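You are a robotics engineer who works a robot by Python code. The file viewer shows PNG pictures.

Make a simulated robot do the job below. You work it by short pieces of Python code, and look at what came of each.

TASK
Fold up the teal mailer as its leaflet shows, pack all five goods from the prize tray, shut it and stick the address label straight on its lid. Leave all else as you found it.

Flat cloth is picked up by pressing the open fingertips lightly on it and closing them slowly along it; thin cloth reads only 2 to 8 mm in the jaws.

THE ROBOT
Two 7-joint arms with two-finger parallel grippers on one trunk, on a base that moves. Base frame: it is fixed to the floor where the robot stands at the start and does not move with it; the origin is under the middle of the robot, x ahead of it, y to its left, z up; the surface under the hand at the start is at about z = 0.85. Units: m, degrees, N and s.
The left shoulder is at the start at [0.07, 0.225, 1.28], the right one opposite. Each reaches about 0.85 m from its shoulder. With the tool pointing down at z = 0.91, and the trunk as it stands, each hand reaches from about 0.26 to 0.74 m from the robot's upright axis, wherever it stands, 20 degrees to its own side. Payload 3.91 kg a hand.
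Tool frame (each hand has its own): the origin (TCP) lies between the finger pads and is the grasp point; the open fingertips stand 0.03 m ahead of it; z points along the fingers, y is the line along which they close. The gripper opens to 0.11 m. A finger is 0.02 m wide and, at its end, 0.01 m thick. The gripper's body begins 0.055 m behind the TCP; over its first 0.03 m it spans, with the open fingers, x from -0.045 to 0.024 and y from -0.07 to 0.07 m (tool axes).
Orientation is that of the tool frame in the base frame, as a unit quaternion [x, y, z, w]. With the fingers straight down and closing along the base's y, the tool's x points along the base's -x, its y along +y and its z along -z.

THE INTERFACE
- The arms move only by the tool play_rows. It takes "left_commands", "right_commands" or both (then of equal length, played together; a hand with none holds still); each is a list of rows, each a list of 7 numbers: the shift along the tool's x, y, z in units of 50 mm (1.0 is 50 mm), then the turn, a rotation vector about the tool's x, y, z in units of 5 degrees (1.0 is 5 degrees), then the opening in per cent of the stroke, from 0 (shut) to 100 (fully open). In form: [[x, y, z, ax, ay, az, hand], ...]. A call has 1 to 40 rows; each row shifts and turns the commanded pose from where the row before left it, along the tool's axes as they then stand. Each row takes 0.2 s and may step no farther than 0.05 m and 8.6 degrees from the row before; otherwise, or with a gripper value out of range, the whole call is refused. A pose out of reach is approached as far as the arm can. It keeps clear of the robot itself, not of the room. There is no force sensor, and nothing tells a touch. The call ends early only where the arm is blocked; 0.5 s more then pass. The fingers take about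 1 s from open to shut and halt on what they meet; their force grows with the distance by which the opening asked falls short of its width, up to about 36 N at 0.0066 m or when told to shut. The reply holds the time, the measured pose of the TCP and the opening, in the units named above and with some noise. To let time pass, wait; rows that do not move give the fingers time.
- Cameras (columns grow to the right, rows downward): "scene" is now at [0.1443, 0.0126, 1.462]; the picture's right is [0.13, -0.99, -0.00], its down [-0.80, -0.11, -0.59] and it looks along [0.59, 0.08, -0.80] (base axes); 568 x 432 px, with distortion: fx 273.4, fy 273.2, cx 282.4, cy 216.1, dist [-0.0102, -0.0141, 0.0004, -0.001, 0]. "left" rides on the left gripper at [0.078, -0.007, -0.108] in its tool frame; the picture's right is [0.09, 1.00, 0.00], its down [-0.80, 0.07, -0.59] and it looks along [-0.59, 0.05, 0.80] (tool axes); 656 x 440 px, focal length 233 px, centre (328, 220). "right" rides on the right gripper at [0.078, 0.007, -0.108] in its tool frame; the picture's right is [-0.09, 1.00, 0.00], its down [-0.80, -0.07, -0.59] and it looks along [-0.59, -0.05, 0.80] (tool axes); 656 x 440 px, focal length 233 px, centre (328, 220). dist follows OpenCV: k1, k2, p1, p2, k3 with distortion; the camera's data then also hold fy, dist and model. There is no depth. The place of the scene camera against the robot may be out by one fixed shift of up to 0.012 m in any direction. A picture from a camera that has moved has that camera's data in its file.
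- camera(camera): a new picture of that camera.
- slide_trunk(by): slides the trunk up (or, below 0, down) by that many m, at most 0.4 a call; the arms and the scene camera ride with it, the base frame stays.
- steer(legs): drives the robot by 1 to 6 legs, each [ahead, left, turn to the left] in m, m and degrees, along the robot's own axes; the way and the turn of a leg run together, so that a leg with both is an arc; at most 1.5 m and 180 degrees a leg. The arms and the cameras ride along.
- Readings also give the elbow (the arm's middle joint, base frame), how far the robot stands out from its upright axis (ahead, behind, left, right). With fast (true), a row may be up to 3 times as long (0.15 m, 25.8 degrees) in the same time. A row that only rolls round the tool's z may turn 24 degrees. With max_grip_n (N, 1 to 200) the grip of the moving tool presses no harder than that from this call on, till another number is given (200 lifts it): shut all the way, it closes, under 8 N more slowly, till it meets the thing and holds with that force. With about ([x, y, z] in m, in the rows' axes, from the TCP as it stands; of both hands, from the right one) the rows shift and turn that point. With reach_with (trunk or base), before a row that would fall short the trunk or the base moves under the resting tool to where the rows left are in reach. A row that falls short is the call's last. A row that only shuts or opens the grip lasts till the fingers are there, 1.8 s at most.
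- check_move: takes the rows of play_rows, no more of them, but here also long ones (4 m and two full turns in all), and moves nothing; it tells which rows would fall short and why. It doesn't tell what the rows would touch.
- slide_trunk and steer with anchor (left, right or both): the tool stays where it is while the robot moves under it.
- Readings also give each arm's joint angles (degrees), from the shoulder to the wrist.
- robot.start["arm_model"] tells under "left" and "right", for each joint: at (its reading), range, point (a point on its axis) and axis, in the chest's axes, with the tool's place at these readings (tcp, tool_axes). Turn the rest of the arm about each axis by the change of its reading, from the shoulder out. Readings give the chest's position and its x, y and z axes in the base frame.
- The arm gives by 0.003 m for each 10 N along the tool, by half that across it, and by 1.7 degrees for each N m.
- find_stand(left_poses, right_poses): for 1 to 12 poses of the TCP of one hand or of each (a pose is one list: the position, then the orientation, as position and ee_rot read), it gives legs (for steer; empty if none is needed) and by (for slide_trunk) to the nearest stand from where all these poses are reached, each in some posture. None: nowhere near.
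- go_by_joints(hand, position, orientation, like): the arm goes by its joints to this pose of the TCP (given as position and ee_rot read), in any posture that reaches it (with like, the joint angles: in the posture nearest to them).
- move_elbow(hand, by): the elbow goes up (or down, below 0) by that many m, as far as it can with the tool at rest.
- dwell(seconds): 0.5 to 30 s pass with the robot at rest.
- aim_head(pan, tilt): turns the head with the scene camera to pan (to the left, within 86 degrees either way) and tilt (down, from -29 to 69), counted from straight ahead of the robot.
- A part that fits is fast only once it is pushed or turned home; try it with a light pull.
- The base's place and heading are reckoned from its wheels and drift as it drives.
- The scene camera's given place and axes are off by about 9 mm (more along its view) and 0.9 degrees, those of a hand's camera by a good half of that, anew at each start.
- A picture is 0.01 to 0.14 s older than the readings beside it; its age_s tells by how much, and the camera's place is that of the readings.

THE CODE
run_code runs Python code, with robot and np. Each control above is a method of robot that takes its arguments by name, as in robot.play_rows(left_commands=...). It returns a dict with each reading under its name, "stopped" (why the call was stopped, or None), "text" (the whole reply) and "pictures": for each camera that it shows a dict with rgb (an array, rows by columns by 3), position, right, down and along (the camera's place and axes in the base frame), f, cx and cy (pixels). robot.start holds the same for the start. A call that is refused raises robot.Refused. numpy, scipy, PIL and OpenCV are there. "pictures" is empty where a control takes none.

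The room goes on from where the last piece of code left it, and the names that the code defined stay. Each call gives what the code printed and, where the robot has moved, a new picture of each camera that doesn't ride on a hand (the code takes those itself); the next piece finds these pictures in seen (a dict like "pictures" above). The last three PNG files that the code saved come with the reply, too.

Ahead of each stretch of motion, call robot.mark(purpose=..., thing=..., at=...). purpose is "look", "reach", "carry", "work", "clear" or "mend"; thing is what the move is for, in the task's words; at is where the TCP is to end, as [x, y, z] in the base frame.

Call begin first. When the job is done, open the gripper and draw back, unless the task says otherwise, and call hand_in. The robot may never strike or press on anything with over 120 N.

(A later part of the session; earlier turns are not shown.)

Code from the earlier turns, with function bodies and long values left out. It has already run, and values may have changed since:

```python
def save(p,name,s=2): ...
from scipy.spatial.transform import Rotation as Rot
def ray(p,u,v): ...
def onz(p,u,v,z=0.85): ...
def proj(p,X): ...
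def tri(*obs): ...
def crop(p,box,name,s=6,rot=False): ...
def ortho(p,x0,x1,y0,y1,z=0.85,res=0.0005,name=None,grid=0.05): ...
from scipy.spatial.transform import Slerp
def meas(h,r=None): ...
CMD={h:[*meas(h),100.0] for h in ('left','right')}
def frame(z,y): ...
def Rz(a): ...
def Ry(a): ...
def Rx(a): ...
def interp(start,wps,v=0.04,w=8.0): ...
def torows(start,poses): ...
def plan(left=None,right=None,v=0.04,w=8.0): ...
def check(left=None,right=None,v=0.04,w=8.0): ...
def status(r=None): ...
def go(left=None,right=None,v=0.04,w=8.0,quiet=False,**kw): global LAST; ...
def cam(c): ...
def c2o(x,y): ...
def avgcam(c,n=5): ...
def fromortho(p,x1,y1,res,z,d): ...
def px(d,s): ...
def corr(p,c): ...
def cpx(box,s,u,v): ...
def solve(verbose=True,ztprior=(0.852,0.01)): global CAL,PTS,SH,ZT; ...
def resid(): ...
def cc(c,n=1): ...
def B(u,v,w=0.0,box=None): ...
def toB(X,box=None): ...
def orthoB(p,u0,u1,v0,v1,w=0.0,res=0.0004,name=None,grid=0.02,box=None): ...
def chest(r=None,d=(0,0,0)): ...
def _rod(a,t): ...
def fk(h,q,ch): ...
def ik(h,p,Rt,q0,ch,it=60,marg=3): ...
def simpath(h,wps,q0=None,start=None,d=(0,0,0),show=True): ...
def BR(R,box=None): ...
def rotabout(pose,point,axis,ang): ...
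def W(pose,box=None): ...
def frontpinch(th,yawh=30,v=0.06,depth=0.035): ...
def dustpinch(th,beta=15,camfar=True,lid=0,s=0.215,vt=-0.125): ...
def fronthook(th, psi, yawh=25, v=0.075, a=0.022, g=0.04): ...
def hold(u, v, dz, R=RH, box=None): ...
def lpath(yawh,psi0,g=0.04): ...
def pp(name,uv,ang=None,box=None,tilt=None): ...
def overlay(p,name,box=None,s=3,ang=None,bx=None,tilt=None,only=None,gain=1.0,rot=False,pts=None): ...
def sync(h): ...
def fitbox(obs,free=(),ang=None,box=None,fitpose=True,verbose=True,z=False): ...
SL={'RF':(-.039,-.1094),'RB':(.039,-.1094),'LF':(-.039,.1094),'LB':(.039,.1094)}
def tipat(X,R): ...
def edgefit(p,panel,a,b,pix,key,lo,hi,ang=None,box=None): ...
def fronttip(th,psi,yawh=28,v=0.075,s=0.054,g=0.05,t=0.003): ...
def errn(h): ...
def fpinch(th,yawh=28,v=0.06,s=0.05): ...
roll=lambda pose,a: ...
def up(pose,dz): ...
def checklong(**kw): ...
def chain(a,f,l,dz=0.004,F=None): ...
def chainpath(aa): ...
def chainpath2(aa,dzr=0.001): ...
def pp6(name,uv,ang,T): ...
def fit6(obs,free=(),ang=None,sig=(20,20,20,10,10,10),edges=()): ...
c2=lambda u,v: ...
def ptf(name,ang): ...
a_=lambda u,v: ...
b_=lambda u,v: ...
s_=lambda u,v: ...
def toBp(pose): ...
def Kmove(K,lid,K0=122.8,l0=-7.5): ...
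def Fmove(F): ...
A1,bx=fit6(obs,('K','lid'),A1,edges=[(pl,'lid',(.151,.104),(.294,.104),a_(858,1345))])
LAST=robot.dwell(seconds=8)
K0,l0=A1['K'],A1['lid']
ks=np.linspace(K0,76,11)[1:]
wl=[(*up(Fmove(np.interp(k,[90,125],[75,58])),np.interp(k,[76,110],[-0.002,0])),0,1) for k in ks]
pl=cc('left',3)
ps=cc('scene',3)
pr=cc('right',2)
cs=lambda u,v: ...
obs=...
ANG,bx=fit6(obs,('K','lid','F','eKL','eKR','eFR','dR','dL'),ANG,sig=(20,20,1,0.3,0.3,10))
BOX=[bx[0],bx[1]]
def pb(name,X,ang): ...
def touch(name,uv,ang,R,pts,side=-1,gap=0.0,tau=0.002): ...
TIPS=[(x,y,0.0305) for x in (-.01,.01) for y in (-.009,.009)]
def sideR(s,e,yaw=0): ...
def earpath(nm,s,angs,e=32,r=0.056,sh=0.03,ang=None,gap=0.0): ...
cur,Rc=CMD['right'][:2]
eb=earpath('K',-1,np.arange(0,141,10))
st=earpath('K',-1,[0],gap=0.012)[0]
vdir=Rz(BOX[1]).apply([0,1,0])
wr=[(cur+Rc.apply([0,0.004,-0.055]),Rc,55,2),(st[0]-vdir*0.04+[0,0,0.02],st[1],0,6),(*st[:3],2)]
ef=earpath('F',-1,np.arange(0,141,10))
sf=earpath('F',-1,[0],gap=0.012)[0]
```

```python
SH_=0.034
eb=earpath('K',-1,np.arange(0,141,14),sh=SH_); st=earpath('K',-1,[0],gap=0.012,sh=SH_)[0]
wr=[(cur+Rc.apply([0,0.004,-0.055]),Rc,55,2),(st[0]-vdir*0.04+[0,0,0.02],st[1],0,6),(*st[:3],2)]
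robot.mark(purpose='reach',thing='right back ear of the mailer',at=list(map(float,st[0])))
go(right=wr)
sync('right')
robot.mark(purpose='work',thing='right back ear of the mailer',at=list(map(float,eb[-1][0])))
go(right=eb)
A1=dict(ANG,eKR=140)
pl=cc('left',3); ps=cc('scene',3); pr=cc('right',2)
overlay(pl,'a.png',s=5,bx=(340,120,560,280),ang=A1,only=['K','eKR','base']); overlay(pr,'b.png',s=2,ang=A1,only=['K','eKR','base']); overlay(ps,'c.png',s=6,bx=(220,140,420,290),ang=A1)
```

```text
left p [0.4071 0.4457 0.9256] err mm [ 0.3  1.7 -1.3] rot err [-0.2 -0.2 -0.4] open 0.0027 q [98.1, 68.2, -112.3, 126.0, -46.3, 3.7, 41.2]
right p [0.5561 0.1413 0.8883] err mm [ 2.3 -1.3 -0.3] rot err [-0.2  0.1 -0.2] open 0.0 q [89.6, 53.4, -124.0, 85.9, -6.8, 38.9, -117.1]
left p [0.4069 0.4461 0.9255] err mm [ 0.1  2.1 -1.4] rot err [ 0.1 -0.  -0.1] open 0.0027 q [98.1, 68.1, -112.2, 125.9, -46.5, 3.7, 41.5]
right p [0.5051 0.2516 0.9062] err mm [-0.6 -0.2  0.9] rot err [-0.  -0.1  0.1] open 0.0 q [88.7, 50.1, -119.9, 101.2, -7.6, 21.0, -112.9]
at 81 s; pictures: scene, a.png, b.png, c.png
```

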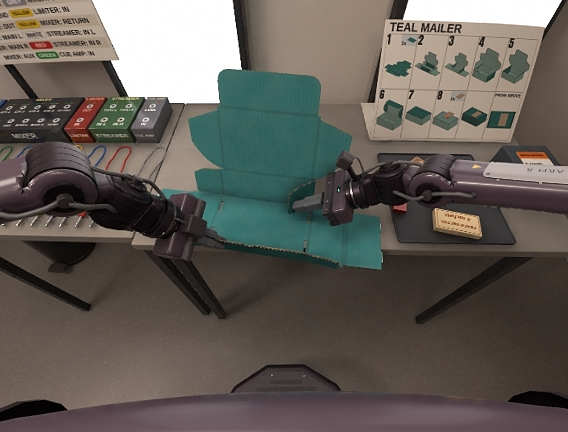

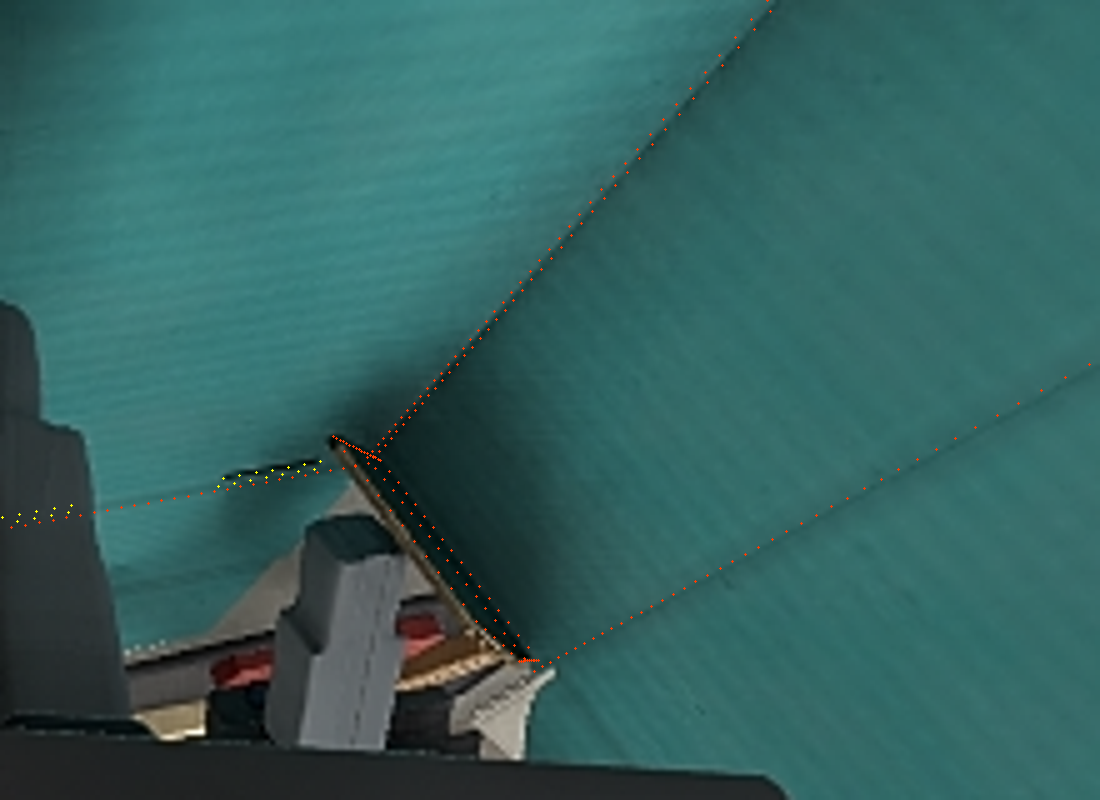

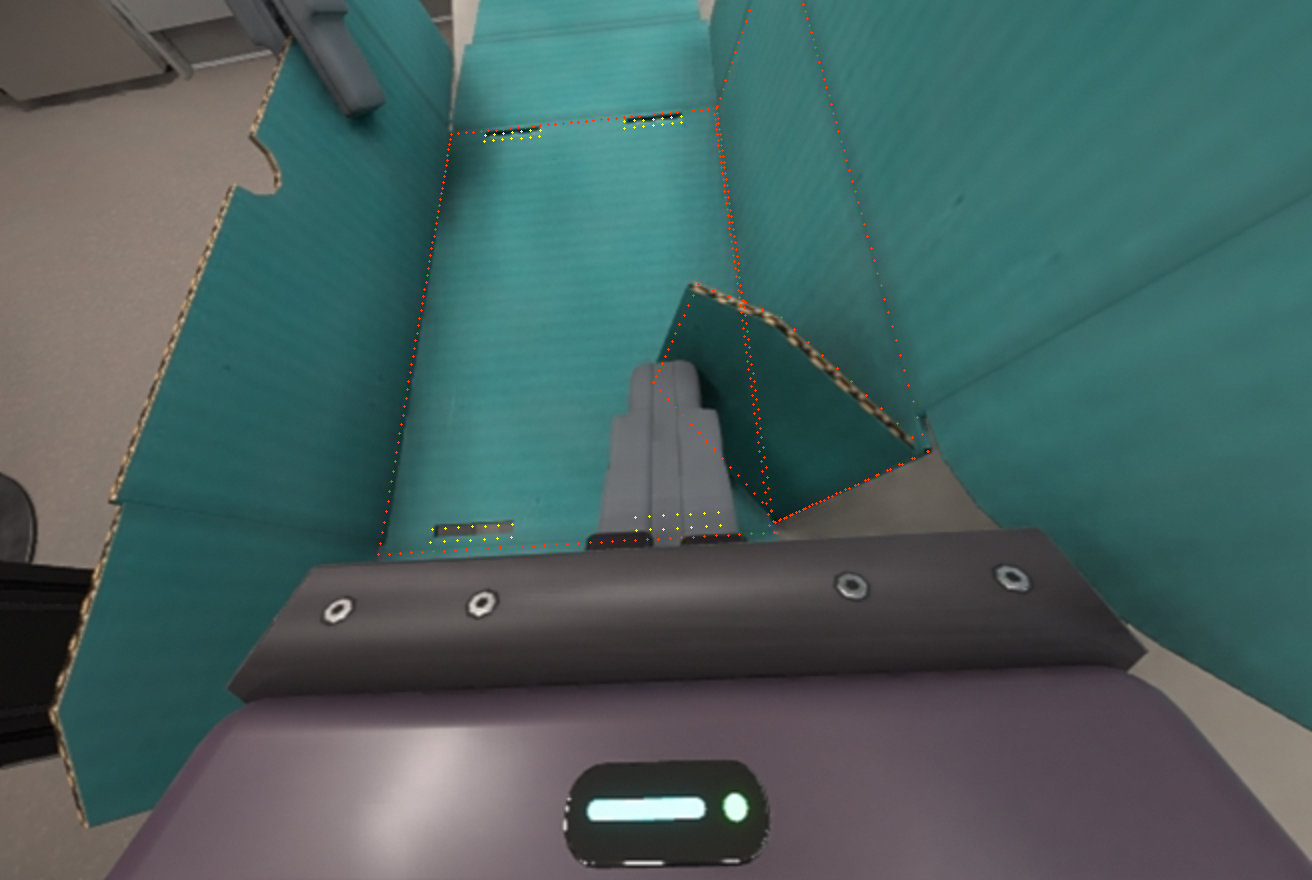

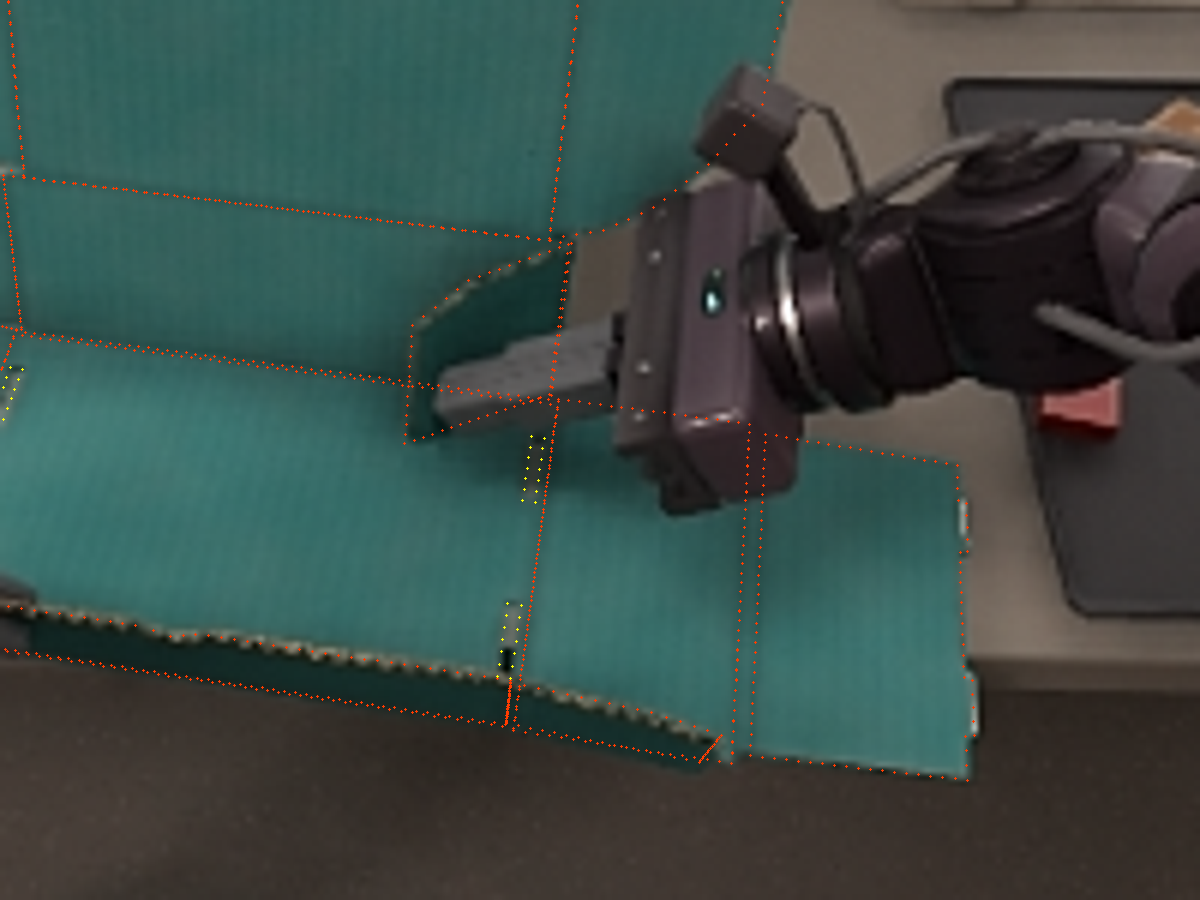

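```python
def earpath(nm,s,angs,e=32,r=0.056,sh=0.034,ang=None,gap=0.0,yw=(120,160,20)):
    f=1 if nm=='K' else -1; key='e'+nm+('L' if s>0 else 'R'); out=[]
    for a in angs:
        A=dict(ang or ANG); A[key]=a; y=float(np.interp(a,yw[:2],[0,yw[2]]))*f*s
        out.append((*W(touch(key,(f*(0.074+sh),s*(0.1125+r)),A,sideR(s,e,y),TIPS,gap=gap)),0))
    return out
eb=earpath('K',-1,[149,158],yw=(140,158,16))
go(right=eb)
pr1=cc('right',2); overlay(pr1,'a.png',s=4,bx=(280,100,500,290),ang=dict(ANG,eKR=158),only=['K','eKR'])
back=earpath('K',-1,[135,110,85,65],yw=(120,158,16))
sf=earpath('F',-1,[0],gap=0.012)[0]
o1=(B(0.0,-0.205,0.04)-sf[1].apply([0,0,0.03]),sf[1],0); o2=(B(-0.10,-0.205,0.03)-sf[1].apply([0,0,0.03]),sf[1],0)
robot.mark(purpose='reach',thing='right front ear of the mailer',at=list(map(float,sf[0])))
go(right=back+[o1])
pl=cc('left',3); ps=cc('scene',3); pr=cc('right',2); A1=dict(ANG,eKR=84)
overlay(pr,'b.png',s=2,ang=A1,only=['K','eKR','base','eFR']); overlay(ps,'c.png',s=6,bx=(220,140,420,290),ang=A1)
```

```text
left p [0.407  0.4461 0.9254] err mm [ 0.2  2.1 -1.5] rot err [ 0.  -0.1 -0.1] open 0.0027 q [98.1, 68.0, -112.3, 125.9, -46.5, 3.8, 41.5]
right p [0.514  0.2656 0.9019] err mm [-0.8  1.  -0.9] rot err [-0.1  0.   0.1] open 0.0 q [84.5, 51.0, -117.0, 107.5, -4.0, 1.2, -105.5]
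left p [0.4069 0.4453 0.9255] err mm [ 0.1  1.3 -1.4] rot err [ 0.  -0.1 -0.1] open 0.0027 q [98.4, 68.0, -112.1, 125.9, -46.8, 4.0, 41.6]
right p [0.4424 0.1335 0.9103] err mm [-1.3  2.8  1.9] rot err [-0.2 -0.   0.1] open 0.0 q [95.5, 73.7, -126.3, 111.2, -16.3, 30.4, -126.3]
at 85 s; pictures: scene, a.png, b.png, c.png
```

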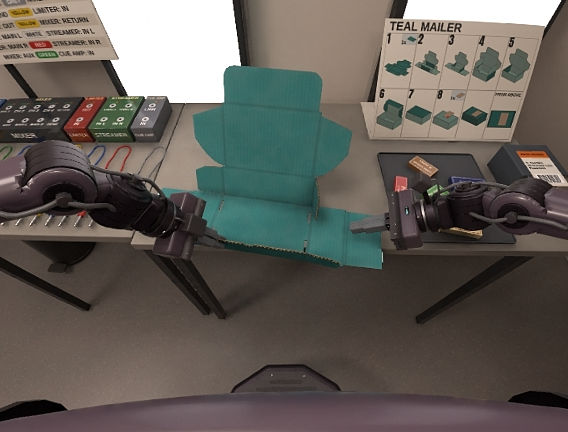

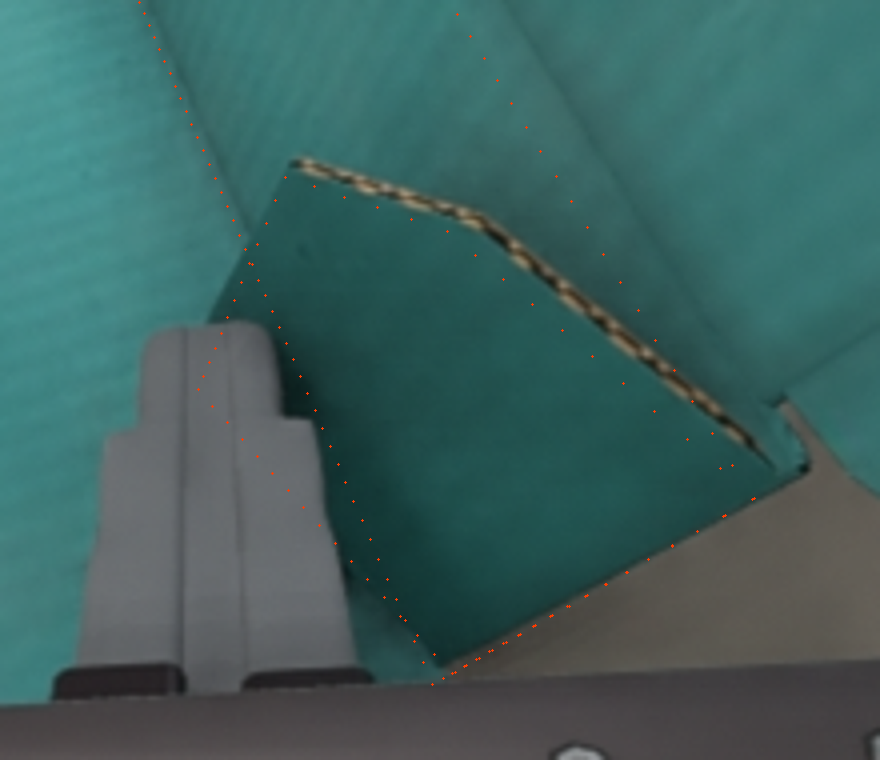

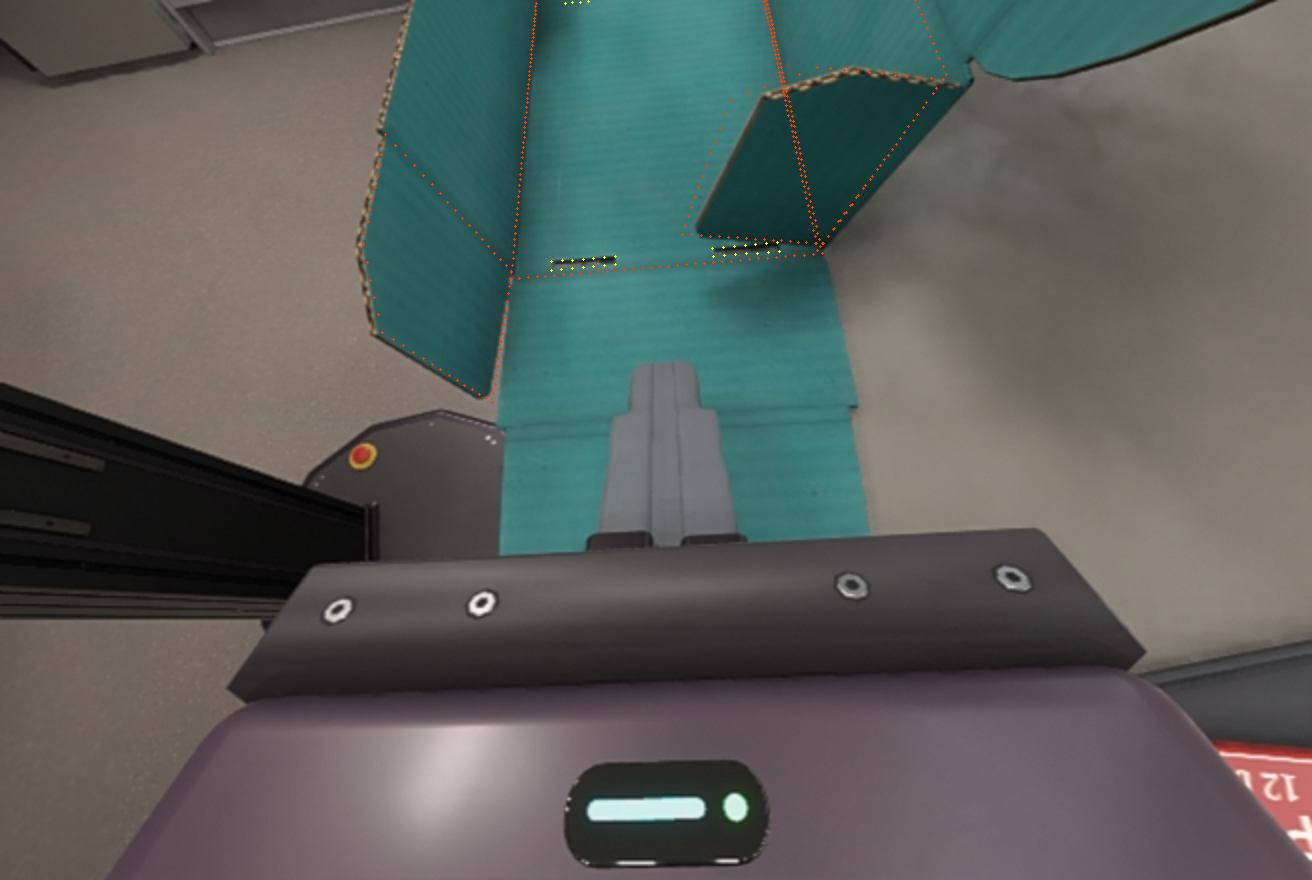

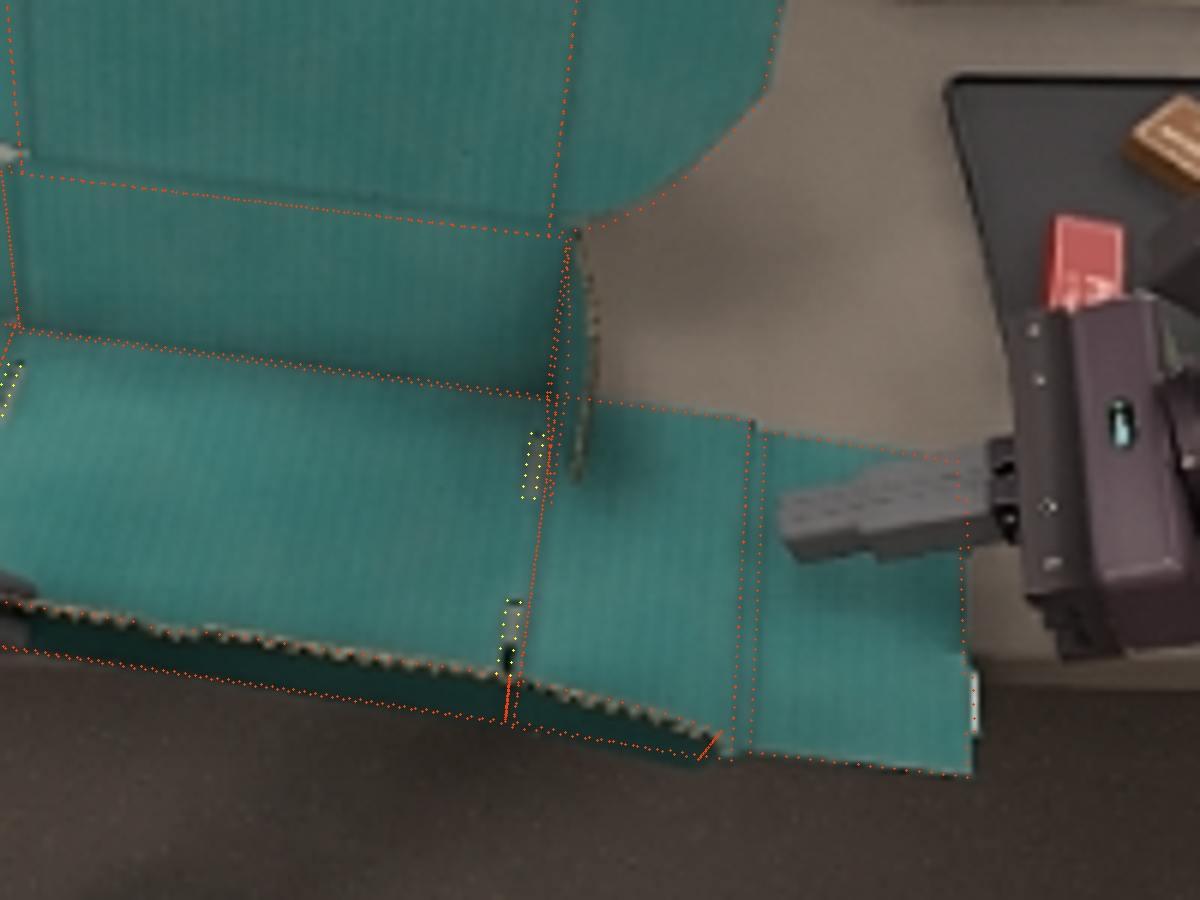

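```python
obs=[(pr,'base',SL['RF'],c2(584,261)),(pr,'base',SL['RB'],c2(745,247)),(pr,'eKR',(.133,-.182,-.0014),c2(765,96)),(pr,'eKR',(.077,-.182,-.002),c2(697,234)),(pr,'lid',(.152,-.104),c2(972,62)),(pr,'eFR',(-.133,-.182,-.0014),c2(374,333)),(pr,'F',(-.152,-.1125,-.0014),c2(381,131)),(ps,'eKR',(.133,-.182,-.0014),cpx((220,140),6,577,480))]
A1,_=fit6(obs,('K','eKR','eFR','F'),A1,sig=(2,2,1,.3,.3,.5))
ANG.update(K=A1['K'],eKR=A1['eKR'])
sync('right')
ef=earpath('F',-1,list(np.arange(0,141,14))+[150],yw=(125,150,12))
go(right=[o2,sf],quiet=True)
robot.mark(purpose='work',thing='right front ear of the mailer',at=list(map(float,ef[-1][0])))
go(right=ef)
pr1=cc('right',2); overlay(pr1,'a.png',s=2,ang=dict(ANG,eFR=150),only=['F','eFR','eKR','base'])
```

```text
c [0.4867 0.358  0.852 ] roll,pitch [ 0.2 -0.1] yaw -10.4 {'K': 67.0, 'eKR': 80.0, 'eFR': -6.6, 'F': 75.1} res [0.8, 0.6, 1.2, 0.8, 0.4, -0.0, -1.5, -0.3, -4.2, -0.2, 0.1, 0.5, -0.3, -1.6, 1.6, -20.8]
left p [0.4067 0.4459 0.9256] err mm [-0.1  1.9 -1.3] rot err [ 0.2  0.  -0.3] open 0.0027 q [98.5, 68.0, -112.1, 126.1, -46.9, 3.9, 41.7]
right p [0.4307 0.2711 0.8992] err mm [ 0.6 -2.9 -2.9] rot err [0.1 0.1 0.1] open 0.0 q [87.1, 52.0, -118.6, 108.5, -13.4, 24.0, -121.7]
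at 90 s; pictures: scene, a.png
```

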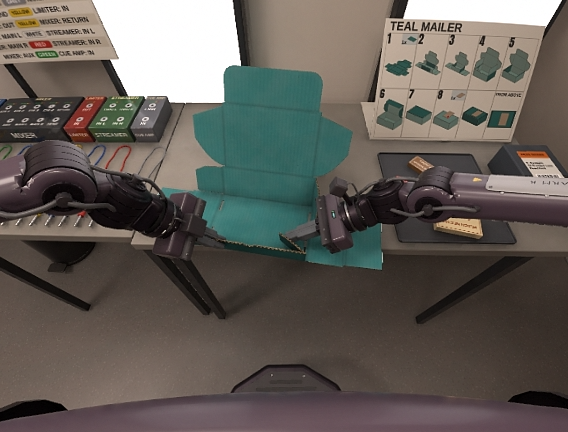

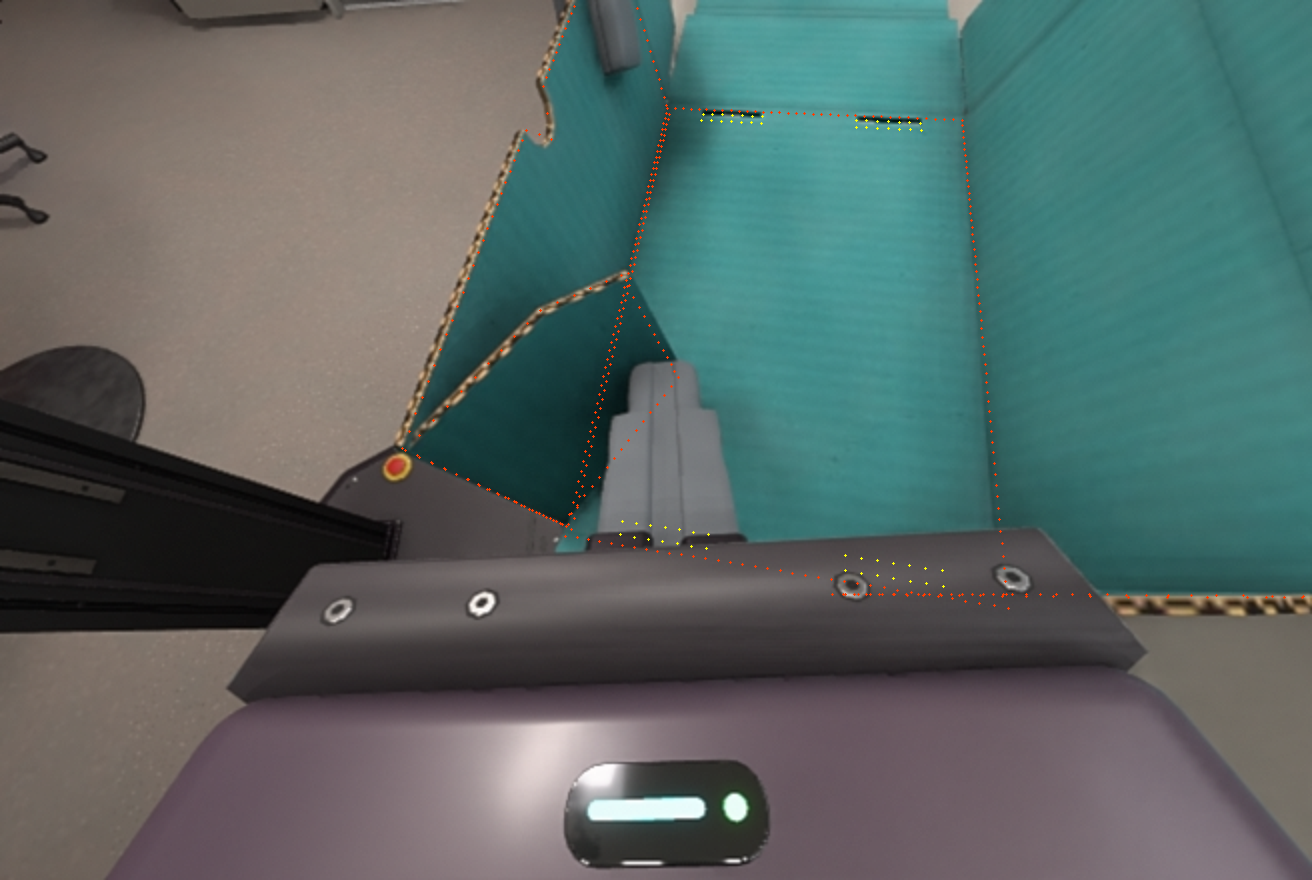

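```python
sync('right')
go(right=earpath('F',-1,[156],yw=(125,156,15)),quiet=True)
BOX=[np.array([0.486,0.3577,0.8522]),-10.4]; ANG.update(eFR=82)
back=earpath('F',-1,[135,110,85,68],yw=(125,156,15))
def fpinchR(th,lean=28,v=-0.055,s=0.05):
    z=np.array([np.cos(np.radians(lean)),np.sin(np.radians(lean)),0]); R=frame(z,[0,0,1])
    tip=np.array([-0.074-s,v,-0.0014]); return rotabout((tip-0.03*z,R),np.array([-0.074,0,-0.0014]),[0,1,0],th)
Rp=W(fpinchR(75)); Rp0=(Rp[0]+Rp[1].apply([0,0,-0.05]),Rp[1])
mid=Slerp([0,1],Rot.concatenate([back[-1][1],Rp[1]]))(0.5)
wr=back+[(B(-0.06,-0.155,0.10)-mid.apply([0,0,0.03]),mid,10),(*Rp0,28)]
r=check(right=wr+[(*Rp,25)])
robot.mark(purpose='reach',thing='front wall of the mailer',at=list(map(float,Rp[0])))
go(right=wr)
pl=cc('left',2); ps=cc('scene',2); pr=cc('right',2)
overlay(pr,'b.png',s=2); overlay(ps,'c.png',s=5,bx=(160,130,420,300))
```

```text
every row is in reach
left p [0.4065 0.4458 0.9255] err mm [-0.3  1.8 -1.4] rot err [ 0.3 -0.  -0.2] open 0.0027 q [98.2, 67.9, -112.2, 125.9, -46.7, 3.5, 41.6]
right p [0.3642 0.2874 0.9686] err mm [-1.6  1.7  1.3] rot err [-0.  -0.4  0.1] open 0.0311 q [104.7, 40.7, -108.6, 137.0, -51.0, -19.5, -82.9]
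at 94 s; pictures: scene, b.png, c.png
```

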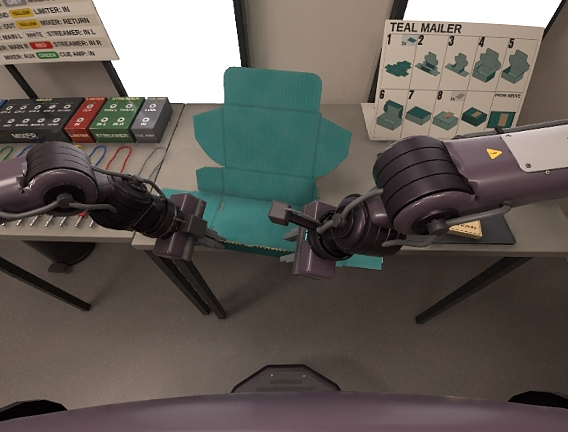

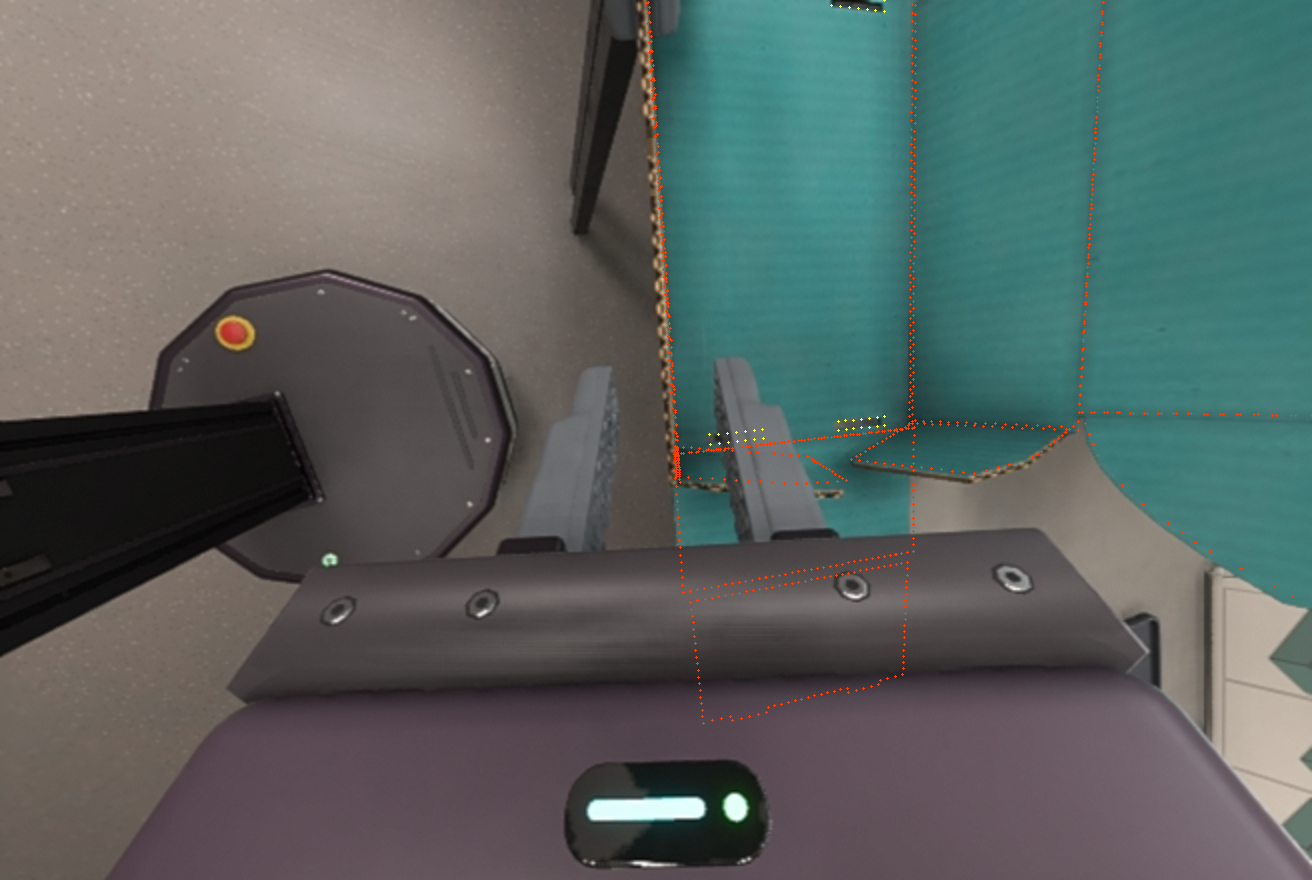

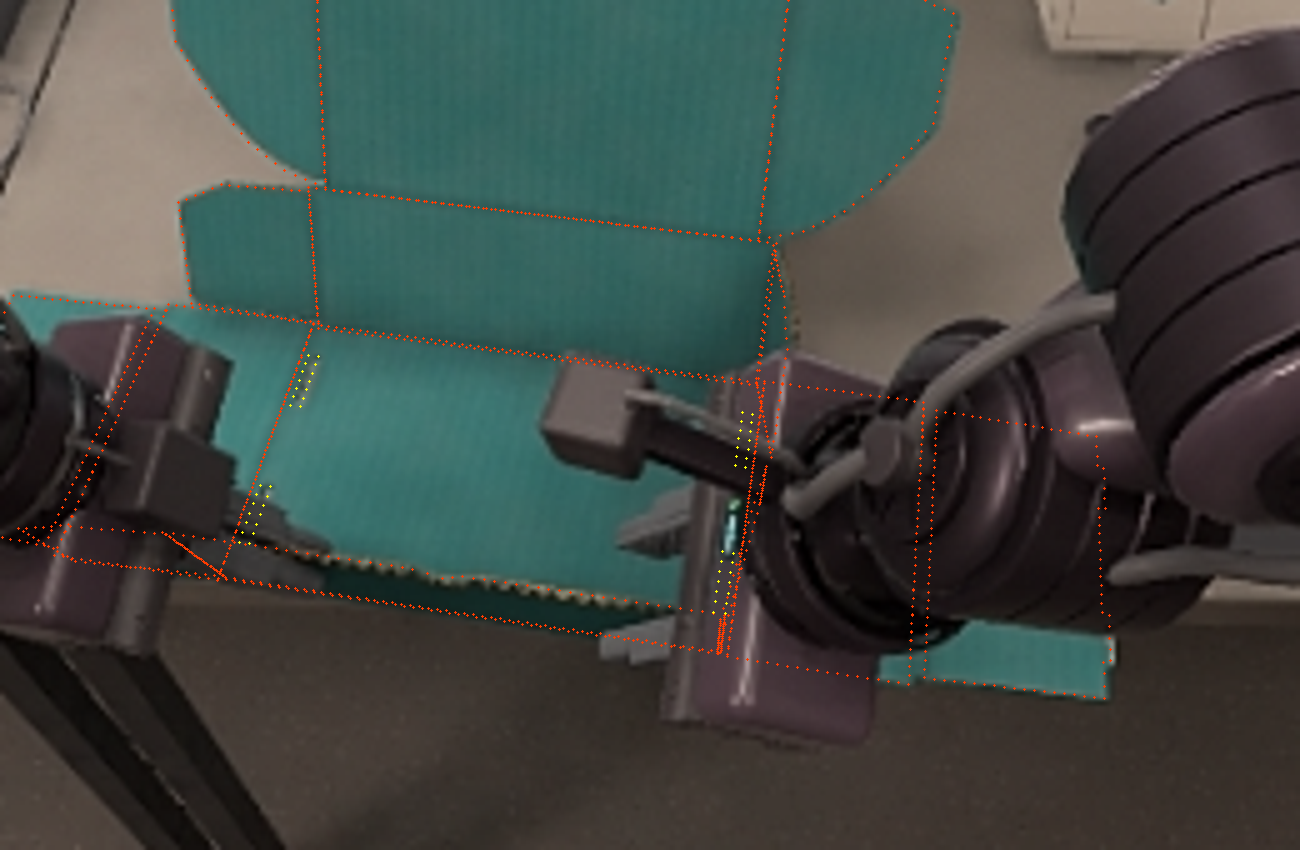

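```python
ANG.update(eFR=78,eKR=78)
sync('right')
go(right=[(*Rp,22,2),(None,None,0,1)],quiet=True); print(LAST['right_opening'])
def sideR2(s,e,yaw=0): return Rz(yaw)*frame([0,-s*np.cos(np.radians(e)),-np.sin(np.radians(e))],[s,0,0])
def earpath2(nm,s,angs,e=52,r=0.056,sh=0.03,ang=None,gap=0.0,yw=(125,156,15)):
    f=1 if nm=='K' else -1; key='e'+nm+('L' if s>0 else 'R'); out=[]
    for a in angs:
        A=dict(ang or ANG); A[key]=a; y=float(np.interp(a,yw[:2],[0,yw[2]]))*f*s
        out.append((*W(touch(key,(f*(0.074+sh),s*(0.1125+r)),A,sideR2(s,e,y),TIPS,gap=gap)),0))
    return out
robot.mark(purpose='clear',thing='front wall of the mailer',at=list(map(float,CMD['left'][0])))
go(left=[(None,None,22,1)],quiet=True); sync('left')
cur,Rc=CMD['left'][:2]
sf=earpath2('F',1,[-4],gap=0.014)[0]
ef=earpath2('F',1,list(np.arange(0,141,14))+[156])
wl=[(cur+Rc.apply([0,0,-0.052]),Rc,22,2),(B(-0.125,0.175,0.085)-sf[1].apply([0,0,0.03]),sf[1],0,3),sf]
r=check(left=wl+ef)
if 'every row' in r['text']:
    robot.mark(purpose='reach',thing='left front ear of the mailer',at=list(map(float,sf[0])))
    go(left=wl)
    pl=cc('left',2); overlay(pl,'a.png',s=2); ps=cc('scene',2); overlay(ps,'c.png',s=5,bx=(100,130,360,300))
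```

```text
0.003
every row is in reach
left p [0.4147 0.5637 0.8971] err mm [ 2.5 -0.5  1.4] rot err [-0.1 -0.3 -0.1] open 0.0 q [95.8, 72.9, -114.9, 103.3, -56.7, 32.8, 22.6]
right p [0.3829 0.307  0.9239] err mm [ 1.6  0.3 -0.8] rot err [ 0.1  0.5 -0.1] open 0.003 q [98.9, 35.0, -112.6, 129.1, -45.3, -23.4, -88.0]
at 98 s; pictures: scene, a.png, c.png
```

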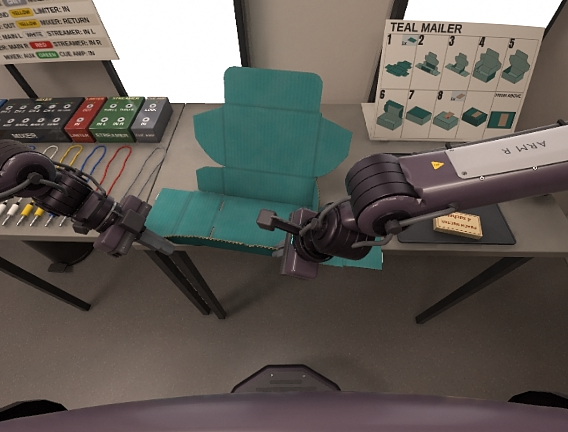

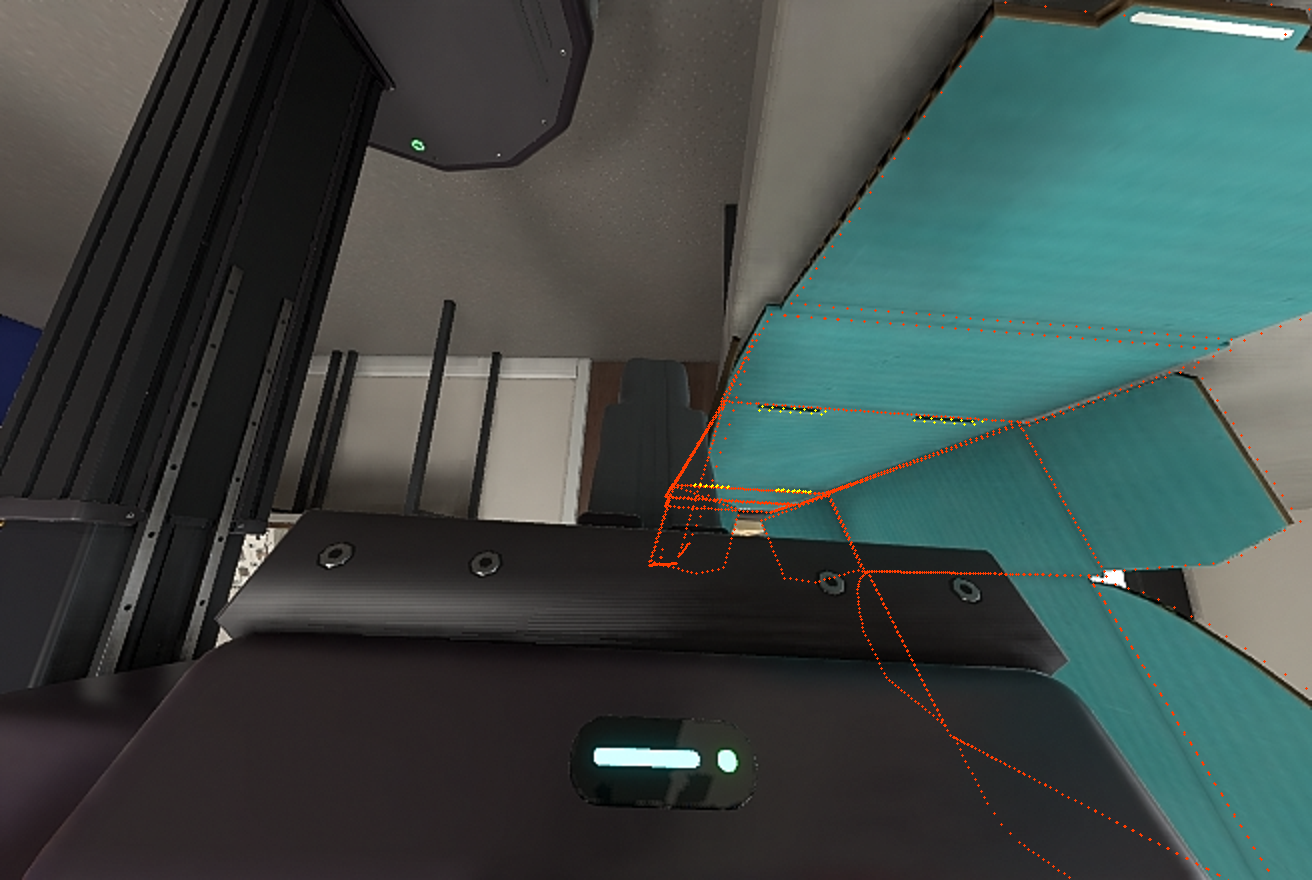

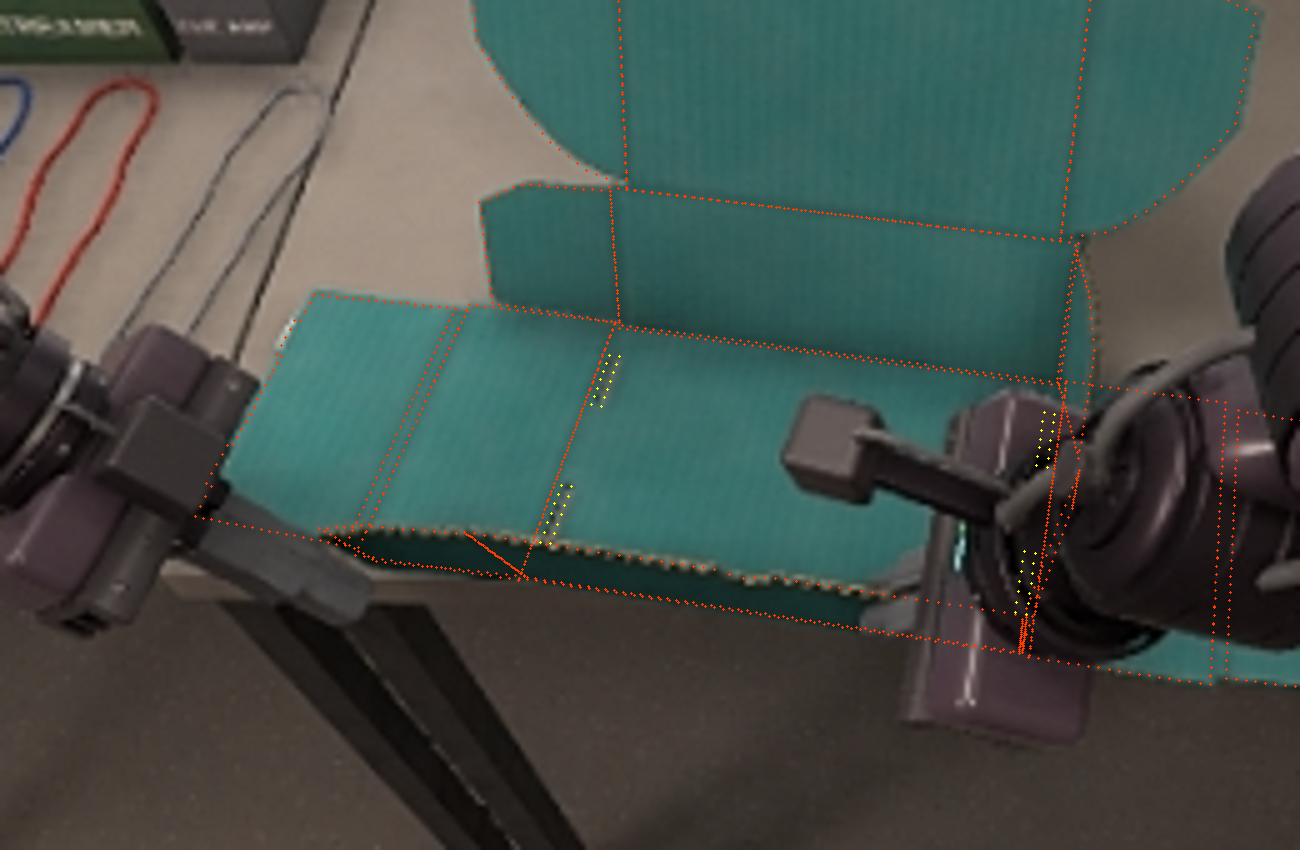

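```python
sync('left')
robot.mark(purpose='work',thing='left front ear of the mailer',at=list(map(float,ef[-1][0])))
go(left=ef)
pl1=cc('left',2); overlay(pl1,'a.png',s=2,ang=dict(ANG,eFL=156),only=['F','eFL','base'])
back=earpath2('F',1,[135,110,85,66])
sb=earpath2('K',1,[-3],gap=0.013,sh=0.034)[0]
tp=lambda u,v,z,R: (B(u,v,z)-R.apply([0,0,0.03]),R,0)
wl=back+[tp(0.0,0.205,0.04,sb[1]),tp(0.105,0.21,0.03,sb[1]),sb]
eb=earpath2('K',1,list(np.arange(0,141,14))+[153],sh=0.034,yw=(120,153,16))
r=check(left=wl+eb)
robot.mark(purpose='reach',thing='left back ear of the mailer',at=list(map(float,sb[0])))
go(left=wl)
ANG.update(eFL=80)
pl=cc('left',2); overlay(pl,'b.png',s=2); ps=cc('scene',2); overlay(ps,'c.png',s=5,bx=(100,130,360,300))
```

```text
left p [0.4553 0.4477 0.9031] err mm [-3.9 -1.3 -1.2] rot err [-0.1  0.1 -0. ] open 0.0 q [95.7, 48.3, -114.1, 94.5, -54.3, 37.4, 25.6]
right p [0.3828 0.3069 0.9237] err mm [ 1.5  0.2 -1. ] rot err [-0.1  0.4 -0. ] open 0.003 q [99.2, 34.9, -112.4, 129.3, -45.8, -23.2, -87.4]
every row is in reach
left p [0.6271 0.528  0.8915] err mm [-4.5  1.4 -3. ] rot err [ 0.1  0.1 -0.1] open 0.0 q [90.8, 24.7, -125.7, 39.2, -53.2, 64.1, 19.3]
right p [0.3839 0.3057 0.924 ] err mm [ 2.6 -1.  -0.7] rot err [-0.   0.2 -0.2] open 0.003 q [99.3, 34.9, -112.3, 129.5, -45.9, -23.3, -87.3]
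at 105 s; pictures: scene, a.png, b.png, c.png
```

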